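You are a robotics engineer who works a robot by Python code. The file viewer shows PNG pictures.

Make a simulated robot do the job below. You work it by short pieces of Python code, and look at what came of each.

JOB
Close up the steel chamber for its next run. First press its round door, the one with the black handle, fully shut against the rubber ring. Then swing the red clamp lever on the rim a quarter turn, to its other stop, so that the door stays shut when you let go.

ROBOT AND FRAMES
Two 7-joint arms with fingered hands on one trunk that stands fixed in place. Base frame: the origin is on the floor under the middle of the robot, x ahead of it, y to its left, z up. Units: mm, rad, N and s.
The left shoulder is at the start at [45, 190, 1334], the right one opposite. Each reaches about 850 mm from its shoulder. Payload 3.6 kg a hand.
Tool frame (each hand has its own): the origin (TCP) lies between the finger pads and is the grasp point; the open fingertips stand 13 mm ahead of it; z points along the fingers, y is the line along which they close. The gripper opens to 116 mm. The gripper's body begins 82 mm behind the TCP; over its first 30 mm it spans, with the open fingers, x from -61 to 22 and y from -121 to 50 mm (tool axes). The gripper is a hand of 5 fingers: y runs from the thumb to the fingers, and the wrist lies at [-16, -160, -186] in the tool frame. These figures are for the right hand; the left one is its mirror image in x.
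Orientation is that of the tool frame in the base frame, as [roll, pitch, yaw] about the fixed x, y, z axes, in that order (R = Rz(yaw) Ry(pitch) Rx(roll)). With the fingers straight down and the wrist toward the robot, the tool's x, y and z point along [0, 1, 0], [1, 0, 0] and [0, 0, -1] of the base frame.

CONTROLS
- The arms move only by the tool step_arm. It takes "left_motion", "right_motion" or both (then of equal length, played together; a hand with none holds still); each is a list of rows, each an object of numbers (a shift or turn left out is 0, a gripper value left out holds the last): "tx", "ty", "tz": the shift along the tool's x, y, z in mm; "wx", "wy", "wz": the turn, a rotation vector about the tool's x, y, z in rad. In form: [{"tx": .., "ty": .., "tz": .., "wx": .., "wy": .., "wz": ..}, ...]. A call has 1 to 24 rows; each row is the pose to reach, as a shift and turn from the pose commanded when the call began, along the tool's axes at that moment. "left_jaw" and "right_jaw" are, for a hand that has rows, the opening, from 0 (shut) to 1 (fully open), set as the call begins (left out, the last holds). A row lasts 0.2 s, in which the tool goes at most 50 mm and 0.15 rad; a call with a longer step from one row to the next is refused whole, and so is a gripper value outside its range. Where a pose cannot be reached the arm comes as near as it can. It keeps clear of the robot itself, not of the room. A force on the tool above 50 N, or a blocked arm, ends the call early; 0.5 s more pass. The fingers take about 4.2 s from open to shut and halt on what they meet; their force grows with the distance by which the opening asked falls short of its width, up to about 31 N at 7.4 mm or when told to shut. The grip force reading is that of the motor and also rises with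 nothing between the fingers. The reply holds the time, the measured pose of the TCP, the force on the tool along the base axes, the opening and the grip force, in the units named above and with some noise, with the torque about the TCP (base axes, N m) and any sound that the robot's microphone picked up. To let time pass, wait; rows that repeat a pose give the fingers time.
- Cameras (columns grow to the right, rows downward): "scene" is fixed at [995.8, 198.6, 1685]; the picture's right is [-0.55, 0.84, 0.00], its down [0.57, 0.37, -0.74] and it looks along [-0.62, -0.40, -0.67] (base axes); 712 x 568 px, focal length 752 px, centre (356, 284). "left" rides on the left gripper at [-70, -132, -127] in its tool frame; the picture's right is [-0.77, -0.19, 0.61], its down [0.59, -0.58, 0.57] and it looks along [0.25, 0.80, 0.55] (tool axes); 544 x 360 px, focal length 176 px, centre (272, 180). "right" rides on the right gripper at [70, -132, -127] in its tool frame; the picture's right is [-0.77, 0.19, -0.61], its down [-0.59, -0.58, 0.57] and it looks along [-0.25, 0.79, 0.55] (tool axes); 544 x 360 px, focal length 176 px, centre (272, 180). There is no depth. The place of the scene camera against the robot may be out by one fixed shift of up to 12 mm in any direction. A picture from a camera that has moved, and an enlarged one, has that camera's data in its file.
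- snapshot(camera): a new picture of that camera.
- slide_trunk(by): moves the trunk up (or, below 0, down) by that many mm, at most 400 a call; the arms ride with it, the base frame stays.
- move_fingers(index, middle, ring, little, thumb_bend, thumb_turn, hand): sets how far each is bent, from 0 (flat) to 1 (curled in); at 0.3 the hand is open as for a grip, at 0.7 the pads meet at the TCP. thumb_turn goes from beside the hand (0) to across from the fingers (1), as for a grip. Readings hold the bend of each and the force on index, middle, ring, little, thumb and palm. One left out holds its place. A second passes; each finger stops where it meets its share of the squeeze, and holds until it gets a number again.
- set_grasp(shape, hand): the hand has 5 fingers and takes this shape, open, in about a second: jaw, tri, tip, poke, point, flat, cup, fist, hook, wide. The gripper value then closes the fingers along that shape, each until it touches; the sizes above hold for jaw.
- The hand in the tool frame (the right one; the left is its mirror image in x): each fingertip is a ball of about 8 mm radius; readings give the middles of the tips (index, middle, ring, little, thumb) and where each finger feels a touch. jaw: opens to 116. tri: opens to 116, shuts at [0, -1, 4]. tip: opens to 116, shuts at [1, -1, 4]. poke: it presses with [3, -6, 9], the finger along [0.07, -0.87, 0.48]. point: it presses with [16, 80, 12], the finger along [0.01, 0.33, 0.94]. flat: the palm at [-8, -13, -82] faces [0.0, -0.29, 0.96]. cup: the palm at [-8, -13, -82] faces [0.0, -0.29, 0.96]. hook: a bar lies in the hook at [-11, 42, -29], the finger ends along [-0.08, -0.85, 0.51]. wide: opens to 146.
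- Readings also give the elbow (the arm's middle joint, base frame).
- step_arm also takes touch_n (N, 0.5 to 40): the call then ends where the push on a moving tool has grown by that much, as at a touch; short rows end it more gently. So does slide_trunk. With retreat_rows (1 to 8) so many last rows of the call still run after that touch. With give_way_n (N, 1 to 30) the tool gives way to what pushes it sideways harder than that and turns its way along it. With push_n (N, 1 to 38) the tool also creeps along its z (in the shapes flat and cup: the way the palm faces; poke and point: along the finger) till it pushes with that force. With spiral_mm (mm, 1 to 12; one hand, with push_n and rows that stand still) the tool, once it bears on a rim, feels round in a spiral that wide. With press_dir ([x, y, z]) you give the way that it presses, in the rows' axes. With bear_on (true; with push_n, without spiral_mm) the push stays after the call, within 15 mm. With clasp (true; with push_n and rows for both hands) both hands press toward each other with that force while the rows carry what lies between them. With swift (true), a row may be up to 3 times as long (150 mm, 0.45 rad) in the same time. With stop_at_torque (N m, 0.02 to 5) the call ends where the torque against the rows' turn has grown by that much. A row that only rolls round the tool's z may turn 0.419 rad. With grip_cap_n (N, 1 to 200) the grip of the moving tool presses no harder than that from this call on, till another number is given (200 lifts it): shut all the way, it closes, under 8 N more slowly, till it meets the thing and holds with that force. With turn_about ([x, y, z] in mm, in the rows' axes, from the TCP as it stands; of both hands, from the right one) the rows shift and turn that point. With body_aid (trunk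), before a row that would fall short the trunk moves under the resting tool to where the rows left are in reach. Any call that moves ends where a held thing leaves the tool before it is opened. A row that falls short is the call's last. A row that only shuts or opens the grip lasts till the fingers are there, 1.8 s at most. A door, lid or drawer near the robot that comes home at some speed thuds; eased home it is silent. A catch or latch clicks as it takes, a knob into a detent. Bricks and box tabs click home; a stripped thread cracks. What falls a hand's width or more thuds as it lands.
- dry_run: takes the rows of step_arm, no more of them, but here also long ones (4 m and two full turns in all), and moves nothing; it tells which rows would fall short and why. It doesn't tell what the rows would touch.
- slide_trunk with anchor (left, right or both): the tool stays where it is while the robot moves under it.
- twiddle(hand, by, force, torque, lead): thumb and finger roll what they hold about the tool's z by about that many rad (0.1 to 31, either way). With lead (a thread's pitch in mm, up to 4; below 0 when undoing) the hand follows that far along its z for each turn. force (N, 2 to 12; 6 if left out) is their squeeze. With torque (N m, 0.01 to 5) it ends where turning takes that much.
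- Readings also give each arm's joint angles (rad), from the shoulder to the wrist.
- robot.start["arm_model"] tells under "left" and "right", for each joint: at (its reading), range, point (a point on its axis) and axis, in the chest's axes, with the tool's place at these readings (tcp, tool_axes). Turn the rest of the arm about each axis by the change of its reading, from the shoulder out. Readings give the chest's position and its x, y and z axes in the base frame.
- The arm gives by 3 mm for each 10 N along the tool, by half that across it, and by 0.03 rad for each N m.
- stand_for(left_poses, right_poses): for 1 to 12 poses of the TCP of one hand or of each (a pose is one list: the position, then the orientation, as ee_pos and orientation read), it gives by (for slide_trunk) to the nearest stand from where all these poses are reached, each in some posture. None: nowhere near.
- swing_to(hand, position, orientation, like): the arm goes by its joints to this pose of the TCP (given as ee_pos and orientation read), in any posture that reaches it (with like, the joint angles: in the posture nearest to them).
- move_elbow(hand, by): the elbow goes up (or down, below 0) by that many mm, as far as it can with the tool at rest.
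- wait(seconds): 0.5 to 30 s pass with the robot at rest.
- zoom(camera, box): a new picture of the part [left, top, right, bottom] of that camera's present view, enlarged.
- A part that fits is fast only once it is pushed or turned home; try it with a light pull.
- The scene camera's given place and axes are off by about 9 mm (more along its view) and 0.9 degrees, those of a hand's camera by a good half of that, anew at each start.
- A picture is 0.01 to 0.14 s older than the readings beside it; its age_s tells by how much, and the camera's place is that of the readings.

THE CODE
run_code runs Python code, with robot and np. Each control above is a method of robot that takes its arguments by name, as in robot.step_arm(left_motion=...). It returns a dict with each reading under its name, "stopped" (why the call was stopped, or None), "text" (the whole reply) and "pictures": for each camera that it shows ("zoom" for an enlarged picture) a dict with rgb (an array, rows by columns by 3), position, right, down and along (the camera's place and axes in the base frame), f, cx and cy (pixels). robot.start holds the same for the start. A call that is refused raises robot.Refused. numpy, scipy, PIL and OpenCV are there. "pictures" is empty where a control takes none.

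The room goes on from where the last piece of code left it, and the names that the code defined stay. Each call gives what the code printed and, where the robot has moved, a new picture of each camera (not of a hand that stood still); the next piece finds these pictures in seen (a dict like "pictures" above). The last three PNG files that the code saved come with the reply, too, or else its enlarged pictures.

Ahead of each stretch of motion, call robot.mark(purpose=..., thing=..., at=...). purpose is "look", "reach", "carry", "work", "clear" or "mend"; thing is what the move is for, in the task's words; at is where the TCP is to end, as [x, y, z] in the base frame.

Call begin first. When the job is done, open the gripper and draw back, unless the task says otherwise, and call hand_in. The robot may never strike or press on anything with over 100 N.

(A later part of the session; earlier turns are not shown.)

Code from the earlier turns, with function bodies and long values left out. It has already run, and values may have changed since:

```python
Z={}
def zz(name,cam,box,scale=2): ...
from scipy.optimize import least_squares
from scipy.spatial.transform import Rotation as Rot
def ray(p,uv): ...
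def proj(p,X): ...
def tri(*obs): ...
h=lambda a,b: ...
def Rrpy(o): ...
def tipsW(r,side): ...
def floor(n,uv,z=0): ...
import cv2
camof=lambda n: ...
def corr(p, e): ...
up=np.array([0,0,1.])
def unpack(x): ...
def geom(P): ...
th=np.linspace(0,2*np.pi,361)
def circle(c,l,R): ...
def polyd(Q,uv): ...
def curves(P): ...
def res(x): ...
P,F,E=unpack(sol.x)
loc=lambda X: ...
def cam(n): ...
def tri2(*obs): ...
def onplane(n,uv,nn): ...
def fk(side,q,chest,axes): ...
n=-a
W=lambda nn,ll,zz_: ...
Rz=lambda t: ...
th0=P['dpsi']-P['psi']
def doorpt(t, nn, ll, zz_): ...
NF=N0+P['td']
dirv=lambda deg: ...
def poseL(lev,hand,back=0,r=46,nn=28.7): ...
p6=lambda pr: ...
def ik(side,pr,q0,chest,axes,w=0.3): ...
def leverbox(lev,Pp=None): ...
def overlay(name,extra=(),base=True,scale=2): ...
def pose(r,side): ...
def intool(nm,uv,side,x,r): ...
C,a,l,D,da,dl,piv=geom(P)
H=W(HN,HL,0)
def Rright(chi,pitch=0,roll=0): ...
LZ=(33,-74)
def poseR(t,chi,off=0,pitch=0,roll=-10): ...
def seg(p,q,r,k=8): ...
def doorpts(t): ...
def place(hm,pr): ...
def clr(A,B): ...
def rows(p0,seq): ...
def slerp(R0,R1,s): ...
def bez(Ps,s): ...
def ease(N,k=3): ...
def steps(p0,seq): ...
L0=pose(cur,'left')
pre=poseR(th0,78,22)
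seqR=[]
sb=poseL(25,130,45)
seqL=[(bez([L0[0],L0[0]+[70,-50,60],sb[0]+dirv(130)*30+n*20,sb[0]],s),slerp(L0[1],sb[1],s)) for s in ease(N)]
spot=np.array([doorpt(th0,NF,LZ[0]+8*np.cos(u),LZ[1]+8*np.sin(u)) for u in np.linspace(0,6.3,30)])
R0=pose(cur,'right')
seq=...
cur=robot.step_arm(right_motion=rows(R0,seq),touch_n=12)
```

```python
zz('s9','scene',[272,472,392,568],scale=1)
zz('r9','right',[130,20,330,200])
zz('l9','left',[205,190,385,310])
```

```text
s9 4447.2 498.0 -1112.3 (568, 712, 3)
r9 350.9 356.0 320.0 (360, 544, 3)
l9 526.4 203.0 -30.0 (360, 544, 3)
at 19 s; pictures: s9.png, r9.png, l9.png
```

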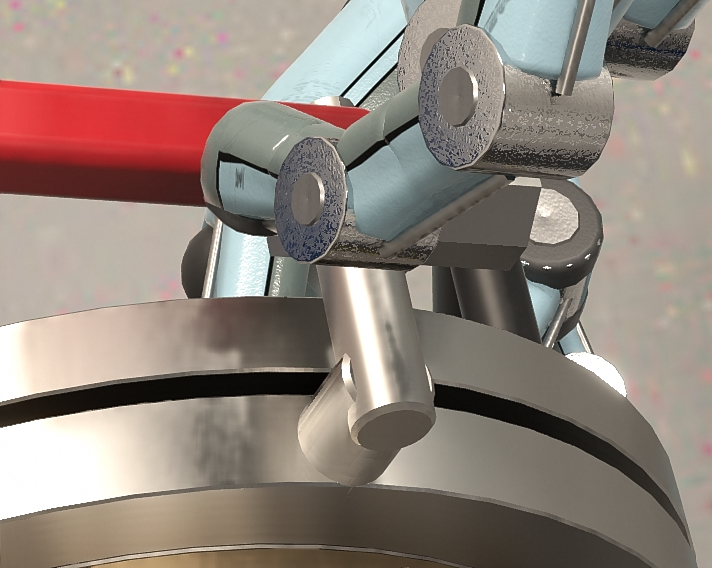

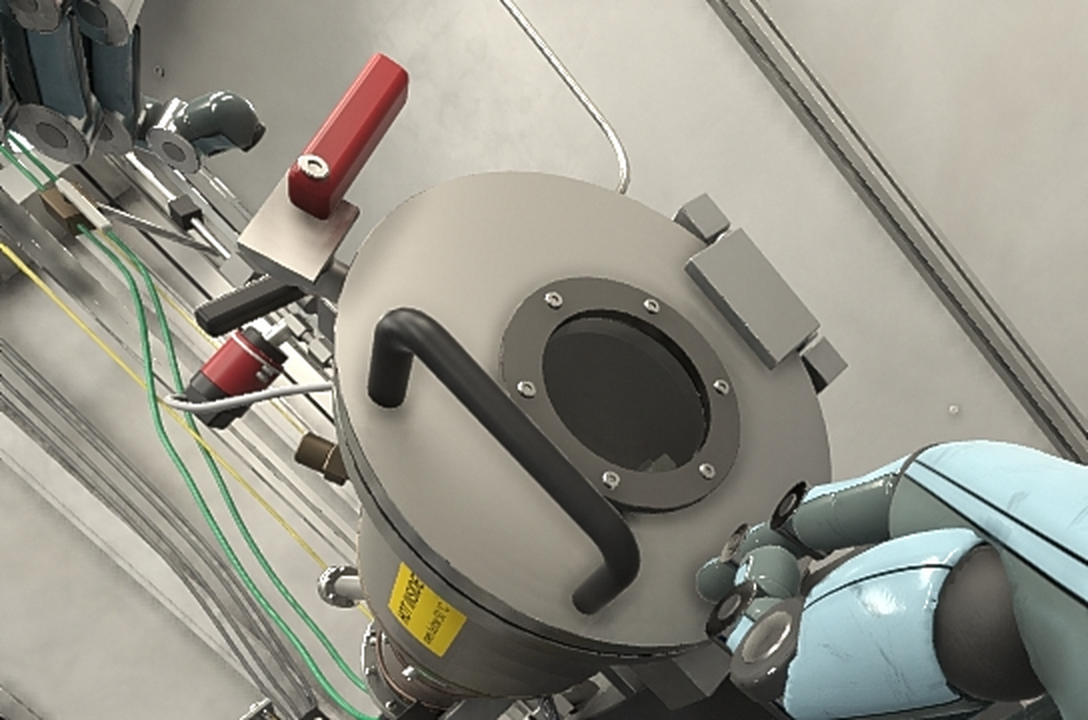

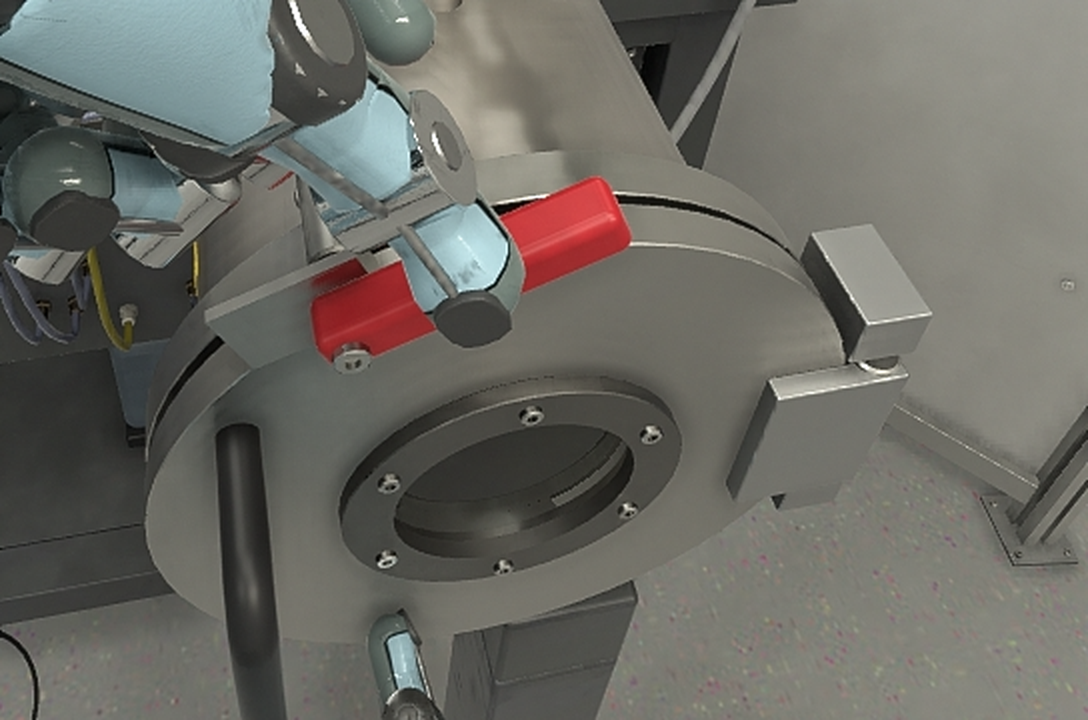

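```python
R0=pose(cur,'right')
pd=R0[1].T@a
robot.mark(purpose='work',thing='round door',at=[float(v) for v in R0[0]+a*4])
cur=robot.step_arm(right_motion=[{'tx':0.0}]*8,push_n=20,press_dir=[float(v) for v in pd],bear_on=True)
print(cur['text']);print(loc(tipsW(cur,'right')[0]))
zz('s10','scene',[272,472,392,568],scale=1)
def gap(nm,cols=(60,150,250,480,560)):
    g=Z[nm]['rgb'].astype(float).mean(2);return [int((g[360:470,c-2:c+3].mean(1)<45).sum()) for c in cols]
print(gap('s9'),gap('s10'))
```

```text
time_s: 20.6
left_ee_pos: [719.5, -22.4, 1171.2]
left_orientation: [-3.141, 0.7, 2.346]
left_ft_force: [-0.4, 0.5, 0.1]
left_mean force: [-0.18, -0.15, -0.18]
left_moment: [-0.02, -0.03, 0.01]
left_opening: 42.5
left_gripper_force: 0.1
left_shape: tip
left_bend: [0.56, 0.92, 0.95, 0.96, 0.55, 1.0]
left_finger forces: [0.0, 0.0, 0.1, 0.1, 0.0, 0.1]
left_fingertips: [[-0.2, 28.3, 3.6], [9.7, -19.8, -41.1], [25.8, -27.0, -51.7], [37.9, -28.7, -59.9], [-0.9, -29.4, 5.5]]
left_joint angles: [1.695, 0.466, -0.853, 1.335, 0.475, -1.695, 2.002]
left_elbow: [390.8, 198.0, 1187.7]
right_ee_pos: [656.6, 0.4, 913.6]
right_orientation: [1.96, -1.393, 2.374]
right_ft_force: [-19.6, -9.6, -0.8]
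right_mean force: [-16.04, -8.61, -1.11]
right_still pressing with: 20
right_moment: [0.29, -0.41, -1.15]
right_opening: 0.4
right_gripper_force: 0.1
right_shape: point
right_bend: [0.23, 1.0, 1.0, 1.0, 1.0, 0.88]
right_finger forces: [24.3, 0.1, 0.0, 0.1, 0.0, 0.0]
right_fingertips: [[15.9, 77.8, 5.0], [-9.9, -26.9, -53.6], [-25.0, -31.8, -60.0], [-38.7, -32.5, -67.2], [18.2, 29.2, -36.7]]
right_touch: [[12.5, 85.3, 8.3], -, -, -, -]
right_joint angles: [0.368, -0.049, -0.063, 1.571, 0.864, -0.239, 0.543]
right_elbow: [159.8, -164.5, 846.4]
right joints allow a turn about the tool's z of: [0.0, 0.0]
trunk travel left (down, up): [-338.0, 425.0]
chest position: [36.2, -1.0, 1145.6]
chest axes: [[0.9923, -0.0002, -0.1235], [0.0004, 1.0, 0.0012], [0.1235, -0.0012, 0.9923]]
[ 21.634  30.338 -74.303]
s10 4447.2 498.0 -1112.3 (568, 712, 3)
[21, 22, 22, 22, 21] [18, 18, 19, 18, 17]
at 21 s; pictures: scene, right, s10.png
```

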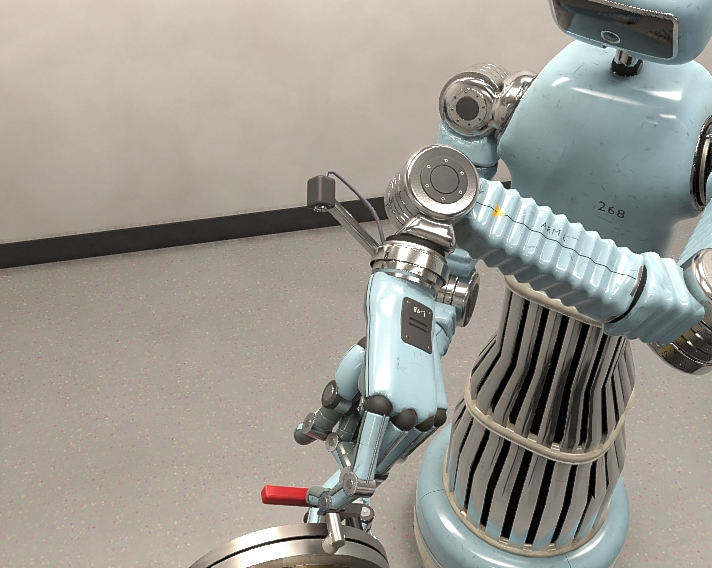

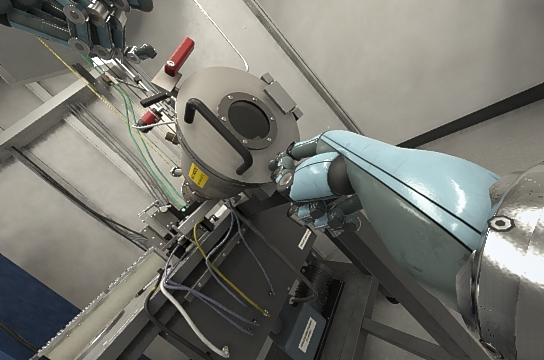

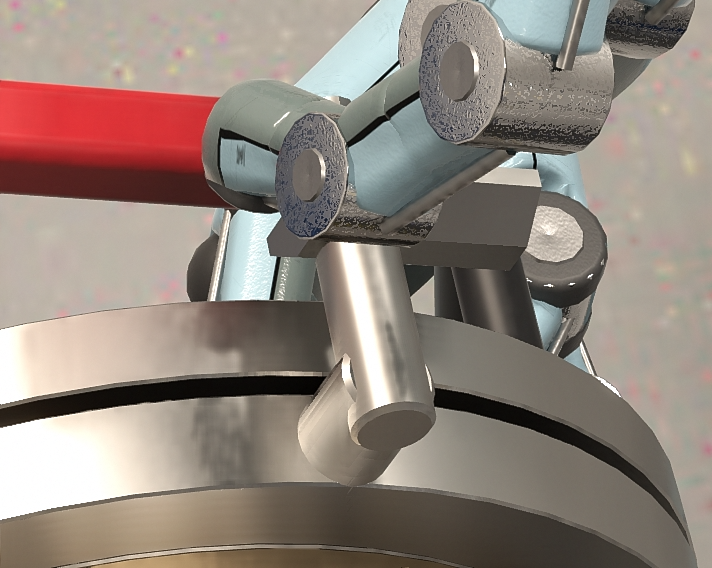

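```python
zz('s11','scene',[180,472,300,568],scale=2)
def oncyl(nm,uv,Rr=97):
    o,d=ray(cam(nm),uv);o=loc(o);d=np.array([d@n,d@l,d@up])
    A=d[1]**2+d[2]**2;B=2*(o[1]*d[1]+o[2]*d[2]);Cc=o[1]**2+o[2]**2-Rr**2
    t=(-B-np.sqrt(B*B-4*A*Cc))/(2*A);return o+t*d
for nm,cols in(('s11',(200,260,330,420,520)),('s10',(60,150,250,480,540,600,640)),('s9',(60,250,540,640))):
    g=Z[nm]['rgb'].astype(float).mean(2)
    for c in cols:
        col=g[:,c-1:c+2].mean(1);i=360+col[360:].argmin();j=i;k=i
        while col[j]<42:j-=1
        while k<567 and col[k]<42:k+=1
        v0=j+(col[j]-42)/(col[j]-col[j+1]);v1=k-(col[k]-42)/(col[k]-col[k-1])
        A_,B_=oncyl(nm,(c,v0),98),oncyl(nm,(c,v1),98);print(nm,c,round(v1-v0,1),A_.round(1),round(A_[0]-B_[0],2))
print('door outer',oncyl('s10',(250,300),98))
zz('r10','right',[135,25,225,115]);zz('l10','left',[215,175,335,270])
```

```text
s11 4447.2 1042.3 -1112.3 (568, 712, 3)
s11 200 15.9 [  2.1 -54.6  81.4] 2.28
s11 260 16.6 [  2.2 -45.7  86.7] 2.39
s11 330 17.2 [  2.4 -35.6  91.3] 2.48
s11 420 16.7 [  2.6 -22.8  95.3] 2.43
s11 520 16.8 [ 2.7 -8.8 97.6] 2.47
s10 60 18.0 [ 2.8  2.9 98. ] 2.68
s10 150 18.0 [ 2.9 15.5 96.8] 2.71
s10 250 18.8 [ 3.1 29.4 93.5] 2.89
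s10 480 17.8 [ 3.2 62.3 75.7] 2.97
s10 540 17.3 [ 3.2 71.1 67.4] 3.0
s10 600 16.3 [ 3.  80.2 56.3] 3.01
s10 640 13.6 [ 2.6 86.4 46.2] 2.73
s9 60 21.1 [ 3.3  3.  98. ] 3.13
s9 250 22.4 [ 3.7 29.5 93.5] 3.45
s9 540 21.5 [ 3.9 71.3 67.2] 3.74
s9 640 17.6 [ 3.4 86.6 45.8] 3.52
door outer [15.035 31.349 92.851]
r10 701.9 640.0 620.0 (360, 544, 3)
l10 664.9 260.6 18.9 (360, 544, 3)
at 21 s; pictures: s11.png, r10.png, l10.png
```

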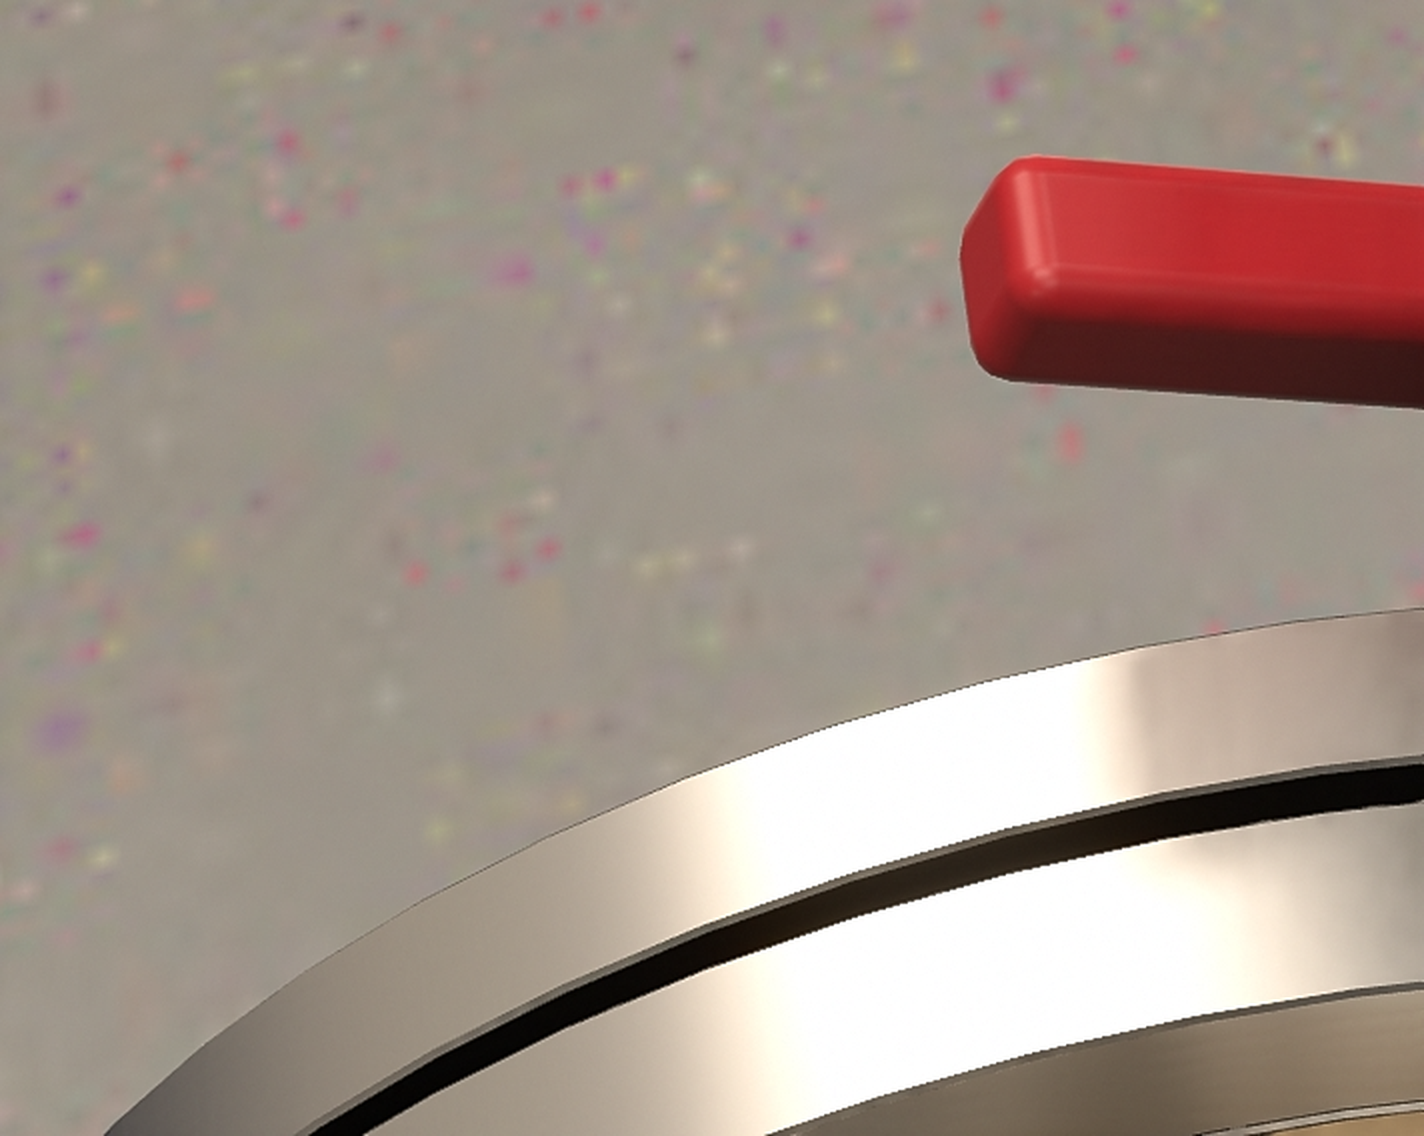

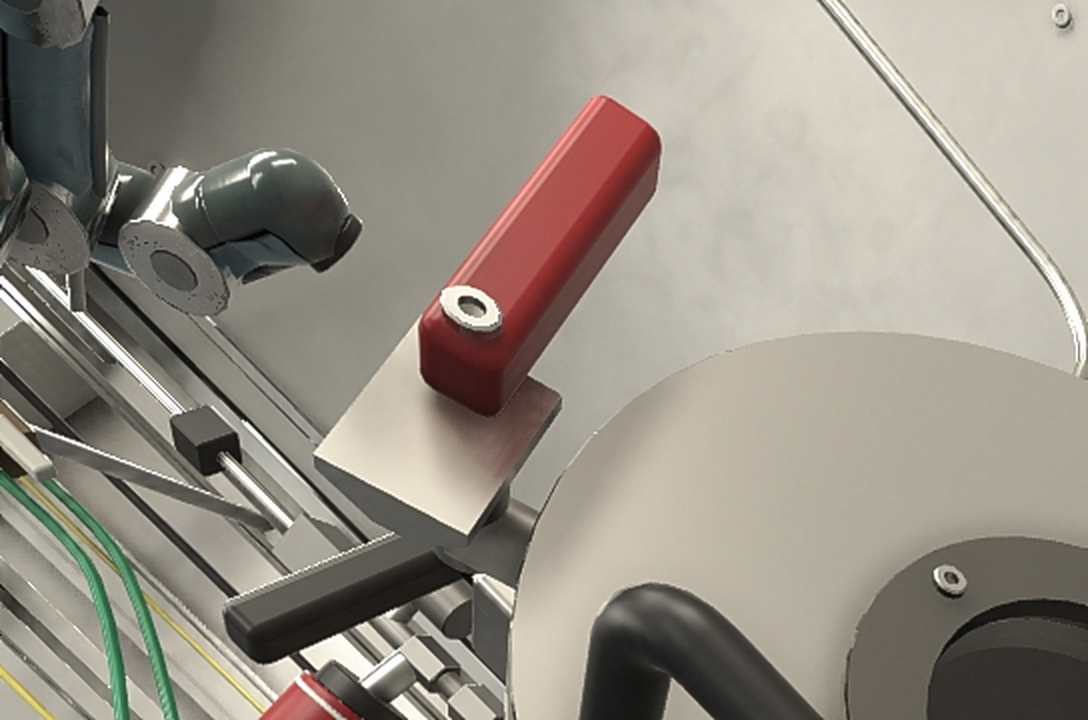

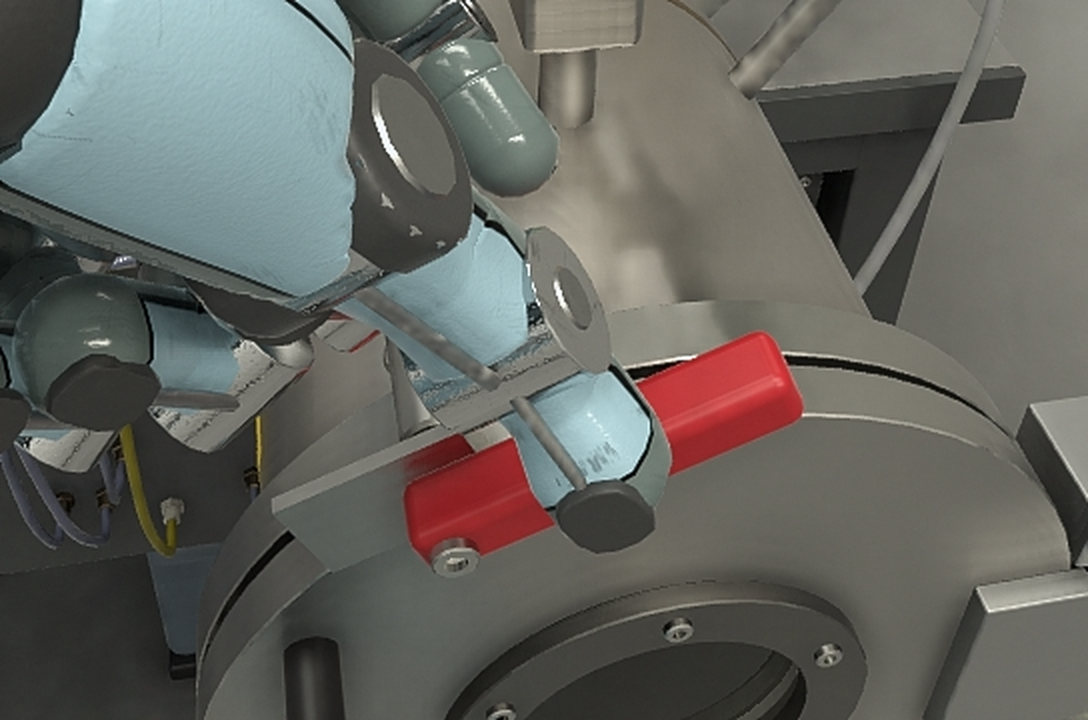

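```python
LEV0=np.degrees(P['phi'])-90
pivs=piv+up*1.2   # pivot as the scene camera's fit has it
def levloc(X,pv=None,lev=None):
    pv=pivs if pv is None else pv; lev=LEV0 if lev is None else lev
    return np.array([(X-pv)@n,(X-pv)@dirv(lev),(X-pv)@dirv(lev+90)])
for k in('A','B','Cc','D'):print(k,levloc(F[k]))
def onal(nm,uv,al):
    o,d=ray(cam(nm),np.array(uv)/2);u=dirv(LEV0);t=((pivs+u*al-o)@u)/(d@u);return levloc(o+t*d)
al=levloc(F['A'])[1]
for uv in[(1246,356),(1254,391),(1226,507),(1192,553)]:print(onal('s2',uv,al))
al=levloc(F['Cc'])[1]
for uv in[(830,326),(835,361),(808,483),(778,526),(722,524),(717,490)]:print(onal('s2',uv,al))
# lever silhouette fit (rounded box) in all views, with a free shift for each hand view
def redmask(nm):
    im=Z[nm]['rgb'].astype(int);return ((im[...,0]>im[...,1]*1.6+8)&(im[...,0]>im[...,2]*1.5+8)).astype(np.uint8)
sph=np.array([[np.cos(u)*np.cos(v),np.sin(u)*np.cos(v),np.sin(v)] for u in np.linspace(0,2*np.pi,16,endpoint=False) for v in np.linspace(-np.pi/2,np.pi/2,9)])
def hull(p,b,lev,pv):
    n0,n1,a0,a1,w,rr=b
    c=np.array([pv+n*x+dirv(lev)*y+dirv(lev+90)*z for x in(n0+rr,n1-rr) for y in(a0+rr,a1-rr) for z in(-w+rr,w-rr)])
    q=proj(p,(c[:,None]+rr*sph[None]).reshape(-1,3));from scipy.spatial import ConvexHull
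    v=ConvexHull(q).vertices;return q[np.r_[v,v[0]]]
def outline(nm,b,lev,pv,tol):
    m=redmask(nm);cs,_=cv2.findContours(m,cv2.RETR_EXTERNAL,cv2.CHAIN_APPROX_NONE);pts_=np.vstack([c[:,0] for c in cs if len(c)>40])[::4]+0.5
    Q=hull(cam(nm),b,lev,pv);sc=Z[nm]['f']/((pv-cam(nm)['position'])@cam(nm)['along'])
    return np.array([p for p in pts_ if abs(polyd(Q,p))/sc<tol]),sc
b0=[22.5,35,-6,59,6.5,2]
ol={k:outline(k,b0,LEV0,pivs,2.5) for k in('s2','r2','l4')}
f=lambda b:np.concatenate([[polyd(Q,p)/ol[k][1] for p in ol[k][0]] for k in ol for Q in [hull(cam(k),b,LEV0,pivs)]])
s_=least_squares(f,b0,loss='cauchy',f_scale=0.2,diff_step=1e-3);BX=s_.x;print(BX)
print('screw by the hand cameras now',tri2(('r10',(471,308)),('l10',(456,561))),loc(piv+n*P['scr']))
def onn(nm,uv,nn):
    o,d=ray(cam(nm),np.array(uv)/2); t=((C-a*nn-o)@a)/(d@a); return loc(o+t*d)
print(onn('r10',(471,308),37.1),onn('l10',(456,561),37.1))
print('tips',proj(cam('l10'),tipsW(cur,'left')[[0,4]])*2,proj(cam('r10'),tipsW(cur,'left')[[0]])*2,proj(cam('s10'),tipsW(cur,'left')[[0]]))
print(tri2(('r10',(290,203)),('l10',(510,148))),loc(tipsW(cur,'left')[0]))
```

```text
A [ 22.715 -25.848   9.787]
B [ 19.784 -25.796   9.836]
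Cc [22.508  7.968  9.91 ]
D [19.771  8.059  9.795]
[ 22.675 -25.848   9.884]
[ 19.763 -25.848   9.831]
[ 14.81  -25.848   2.483]
[ 14.783 -25.848  -3.513]
[22.459  7.968  9.935]
[19.758  7.968  9.65 ]
[14.47   7.968  2.4  ]
[14.472  7.968 -3.104]
[ 19.795   7.968 -11.25 ]
[ 22.481   7.968 -11.05 ]
[22.154 34.974 -5.573 59.866  5.841  3.085]
screw by the hand cameras now (array([ 707.842,  -19.683, 1117.432]), array([ 35.009,  45.375, 101.485]), [1.5, 1.5]) [ 37.11   46.979 101.283]
[ 37.1    45.062 100.078] [ 37.1    47.084 106.155]
tips [[514.004 164.237]
 [609.819 478.26 ]] [[291.073 213.609]] [[261.8  157.68]]
(array([ 742.272,   -4.243, 1170.783]), array([ -0.332,  32.154, 154.836]), [1.1, 1.1]) [  0.341  32.642 152.616]
at 21 s; pictures: none, as the robot has not moved
```

```python
R0=pose(cur,'right')
robot.mark(purpose='work',thing='round door',at=[float(v) for v in R0[0]+a*1.5])
pd=R0[1].T@(a+0.15*l);pd/=np.linalg.norm(pd)
cur=robot.step_arm(right_motion=[{'tx':0.0}]*4,push_n=33,press_dir=[float(v) for v in pd],bear_on=True)
def show(r,side,keys=('ee_pos','ft_force','mean force','moment','still pressing with','opening','gripper_force','finger forces','fingertips','touch')):
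    print('stopped:',r['stopped'],'| heard:',r.get('heard'),'| t',r['time_s'])
    for k in keys:
        if side+'_'+k in r: print(' ',side,k,r[side+'_'+k])
show(cur,'right');print(loc(tipsW(cur,'right')[0]))
zz('s12','scene',[272,472,392,568],scale=1);print(gap('s10'),gap('s12'))
```

```text
stopped: None | heard: None | t 21.9
  right ee_pos [658.9, 1.7, 913.8]
  right ft_force [-31.9, -17.1, -3.1]
  right mean force [-26.98, -14.33, -2.06]
  right moment [0.53, -0.63, -1.98]
  right still pressing with 33
  right opening 108.0
  right gripper_force 0.2
  right finger forces [38.0, 0.0, 0.1, 0.0, 0.0, 0.0]
  right fingertips [[14.6, 75.0, 4.7], [-9.9, -26.9, -53.6], [-25.0, -31.8, -60.0], [-38.7, -32.5, -67.2], [18.2, 29.2, -36.7]]
  right touch [[12.2, 82.5, 9.7], None, None, None, None]
[ 22.589  30.87  -75.454]
s12 4447.2 498.0 -1112.3 (568, 712, 3)
[18, 18, 19, 18, 17] [16, 16, 16, 15, 14]
at 22 s; pictures: scene, right, s12.png
```

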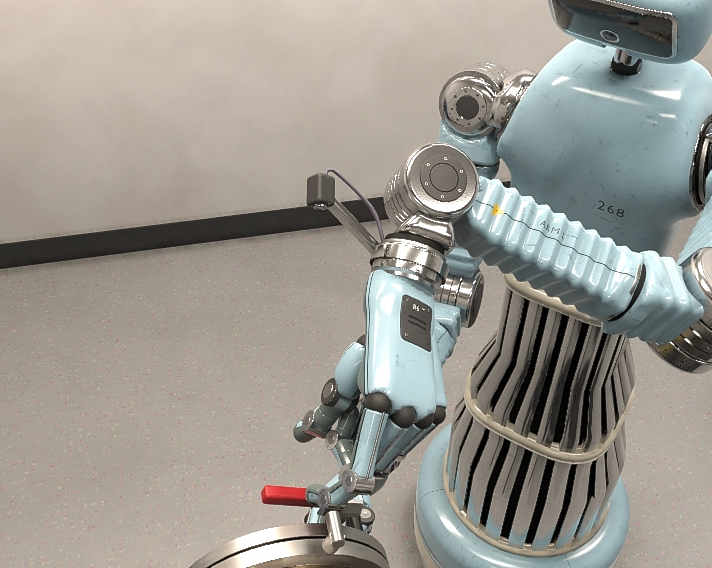

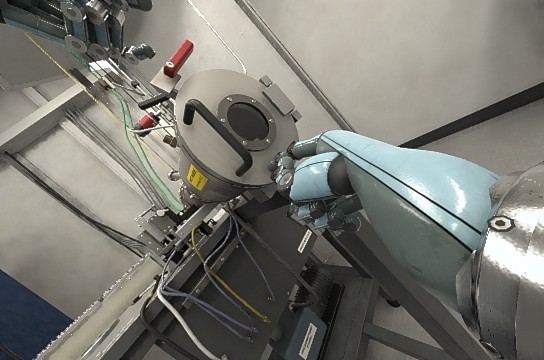

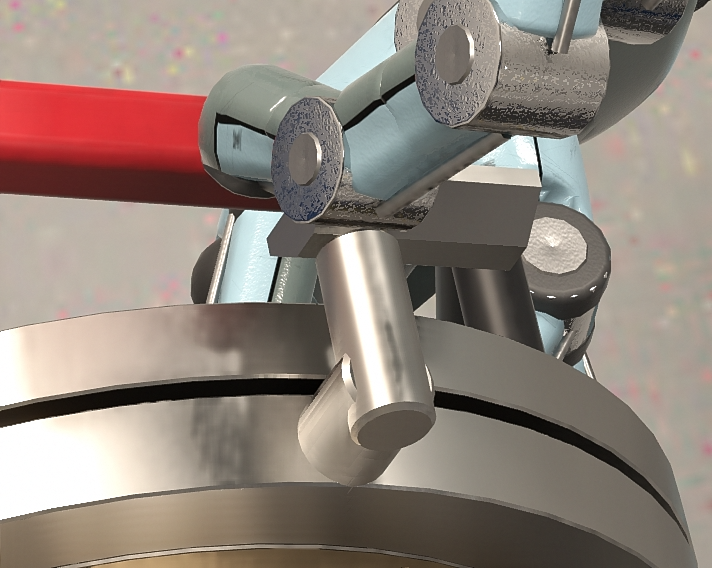

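```python
show(cur,'left')
def ball(c,p,r=8):
    v=c-p['position'];v/=np.linalg.norm(v);e1=np.cross(v,up);e1/=np.linalg.norm(e1);e2=np.cross(v,e1)
    return c+r*(np.outer(np.cos(th[::10]),e1)+np.outer(np.sin(th[::10]),e2))
def leverbox(lev):
    u=dirv(lev);v=dirv(lev+90)
    return [np.array([piv+n*nn+u*x+v*y for x,y in[(-5.6,-5.9),(60,-5.9),(60,5.9),(-5.6,5.9),(-5.6,-5.9)]]) for nn in(22.2,35)]+[(piv+n*37.1)[None]]
def look3(i,lev,boxes=None):
    boxes=boxes or {'s':[250,462,382,568],'r':[130,15,230,105],'l':[215,175,335,270]}
    for k,b in boxes.items():
        nm=k+str(i);zz(nm,camof(nm),b);overlay(nm,leverbox(lev)+[ball(t,cam(nm)) for t in tipsW(cur,'left')[[0,4]]],False)
look3(13,LEV0)
```

```text
stopped: None | heard: None | t 21.9
  left ee_pos [715.6, -23.5, 1173.6]
  left ft_force [0.2, 0.0, -0.3]
  left mean force [0.01, 0.14, -0.03]
  left moment [0.0, 0.02, -0.04]
  left opening 42.5
  left gripper_force 0.1
  left finger forces [0.0, 0.1, 0.0, 0.0, 0.0, 0.0]
  left fingertips [[-0.2, 28.3, 3.6], [9.7, -19.8, -41.1], [25.8, -27.0, -51.7], [37.9, -28.7, -59.9], [-0.9, -29.4, 5.5]]
s13 4027.6 570.3 -953.8 (568, 712, 3)
r13 701.9 640.0 660.0 (360, 544, 3)
l13 664.9 260.6 18.9 (360, 544, 3)
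at 22 s; pictures: s13.png, r13.png, l13.png
```

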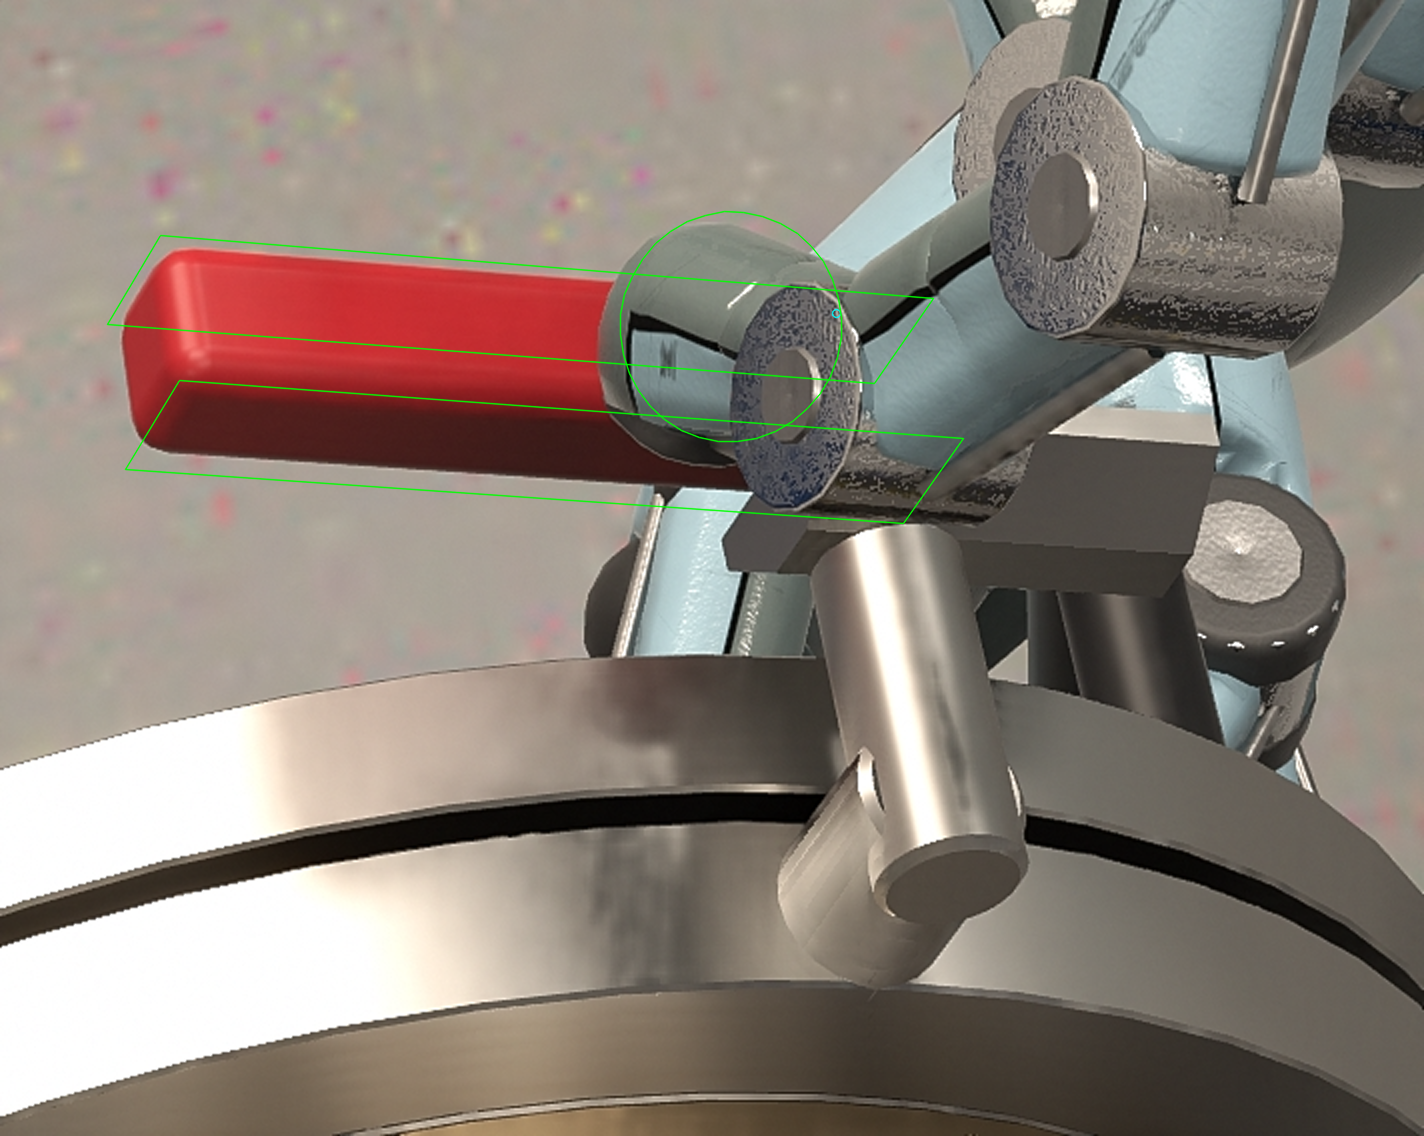

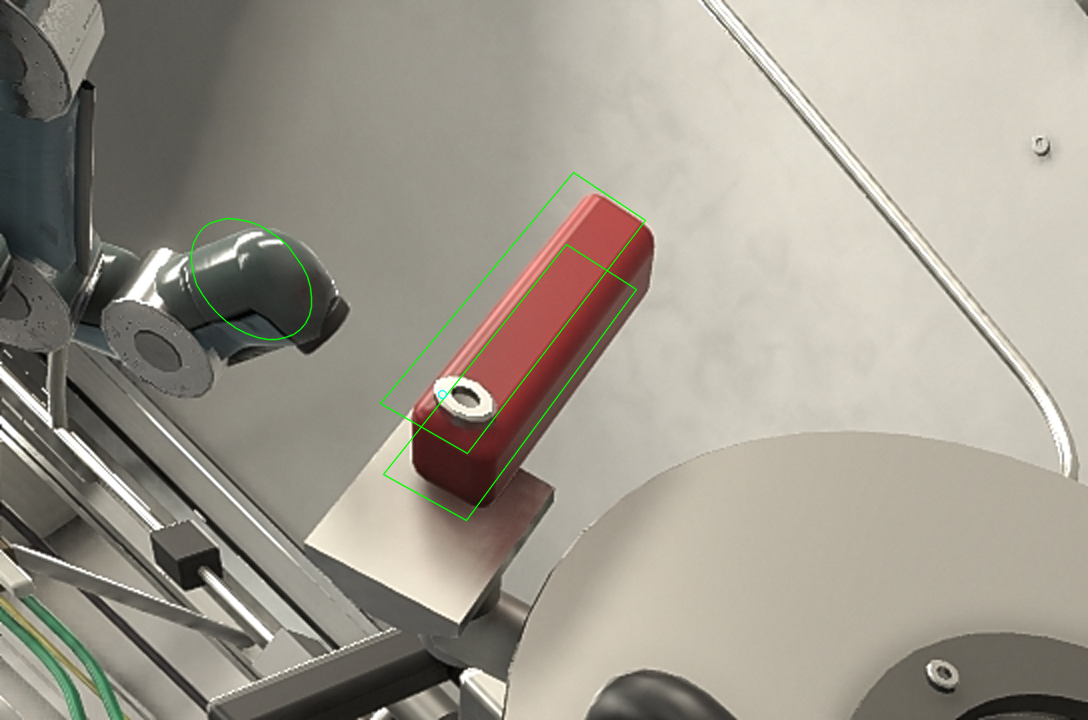

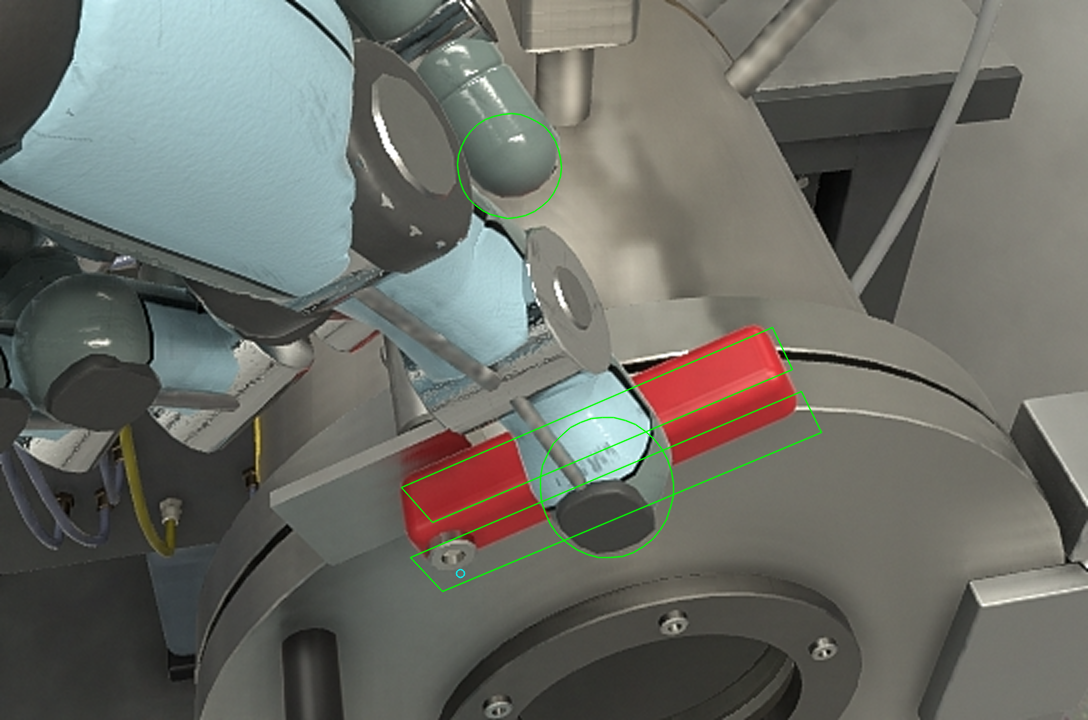

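```python
RG=47
pinch=np.array([-0.5,-0.5,4.3])
def poseL(lev,hand,back=0,r=RG,nn=28.6):
    z=-dirv(hand);y=a;R=np.array([np.cross(y,z),y,z]).T
    return piv+n*nn+dirv(lev)*r-R@(pinch+[0,0,back]),R
# steadier estimate of the present pose from the camera's place
L0=pose(cur,'left')
est=[L0[0]]
for i in range(4):
    q=robot.snapshot(camera='left')['pictures']['left'];est.append(np.array(q['position'])-L0[1]@[-70,-132,-127])
print(np.array(est))
g=poseL(LEV0,130)
seq=[(L0[0]+(g[0]-L0[0])*s,slerp(L0[1],g[1],s)) for s in ease(7,2)]
robot.mark(purpose='reach',thing='red clamp lever',at=[float(v) for v in g[0]])
cur=robot.step_arm(left_motion=rows(L0,seq),left_jaw=0.23)
show(cur,'left');show(cur,'right',('ft_force','still pressing with'))
print([levloc(t,piv) for t in tipsW(cur,'left')[[0,4]]])
look3(14,LEV0,{'s':[240,440,400,568],'r':[130,0,240,100],'l':[215,165,335,260]})
```

```text
[[ 715.6    -23.5   1173.6  ]
 [ 716.992  -23.008 1171.736]
 [ 716.992  -23.008 1171.736]
 [ 716.992  -23.008 1171.736]
 [ 716.992  -23.008 1171.736]]
stopped: None | heard: None | t 24.6
  left ee_pos [742.6, -38.4, 1136.8]
  left ft_force [-1.0, 0.1, 0.3]
  left moment [0.0, 0.0, -0.01]
  left opening 27.5
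  left gripper_force 0.1
  left finger forces [0.1, 0.1, 0.0, 0.0, 0.4, 0.0]
  left fingertips [[-0.6, 22.2, 4.9], [10.7, -20.4, -41.7], [25.8, -27.0, -51.7], [37.9, -28.7, -59.9], [-0.6, -23.6, 4.9]]
  left touch [None, None, None, None, [-2.3, -11.8, -2.8]]
stopped: None | heard: None | t 24.6
  right ft_force [-38.7, -14.8, -4.1]
  right still pressing with 33
[array([ 1.241, 45.891, -3.314]), array([47.041, 45.695, -3.439])]
s14 3335.4 515.8 -692.2 (568, 712, 3)
r14 631.7 585.2 648.0 (360, 544, 3)
l14 664.9 260.6 56.8 (360, 544, 3)
at 25 s; pictures: scene, left, s14.png, r14.png, l14.png
```

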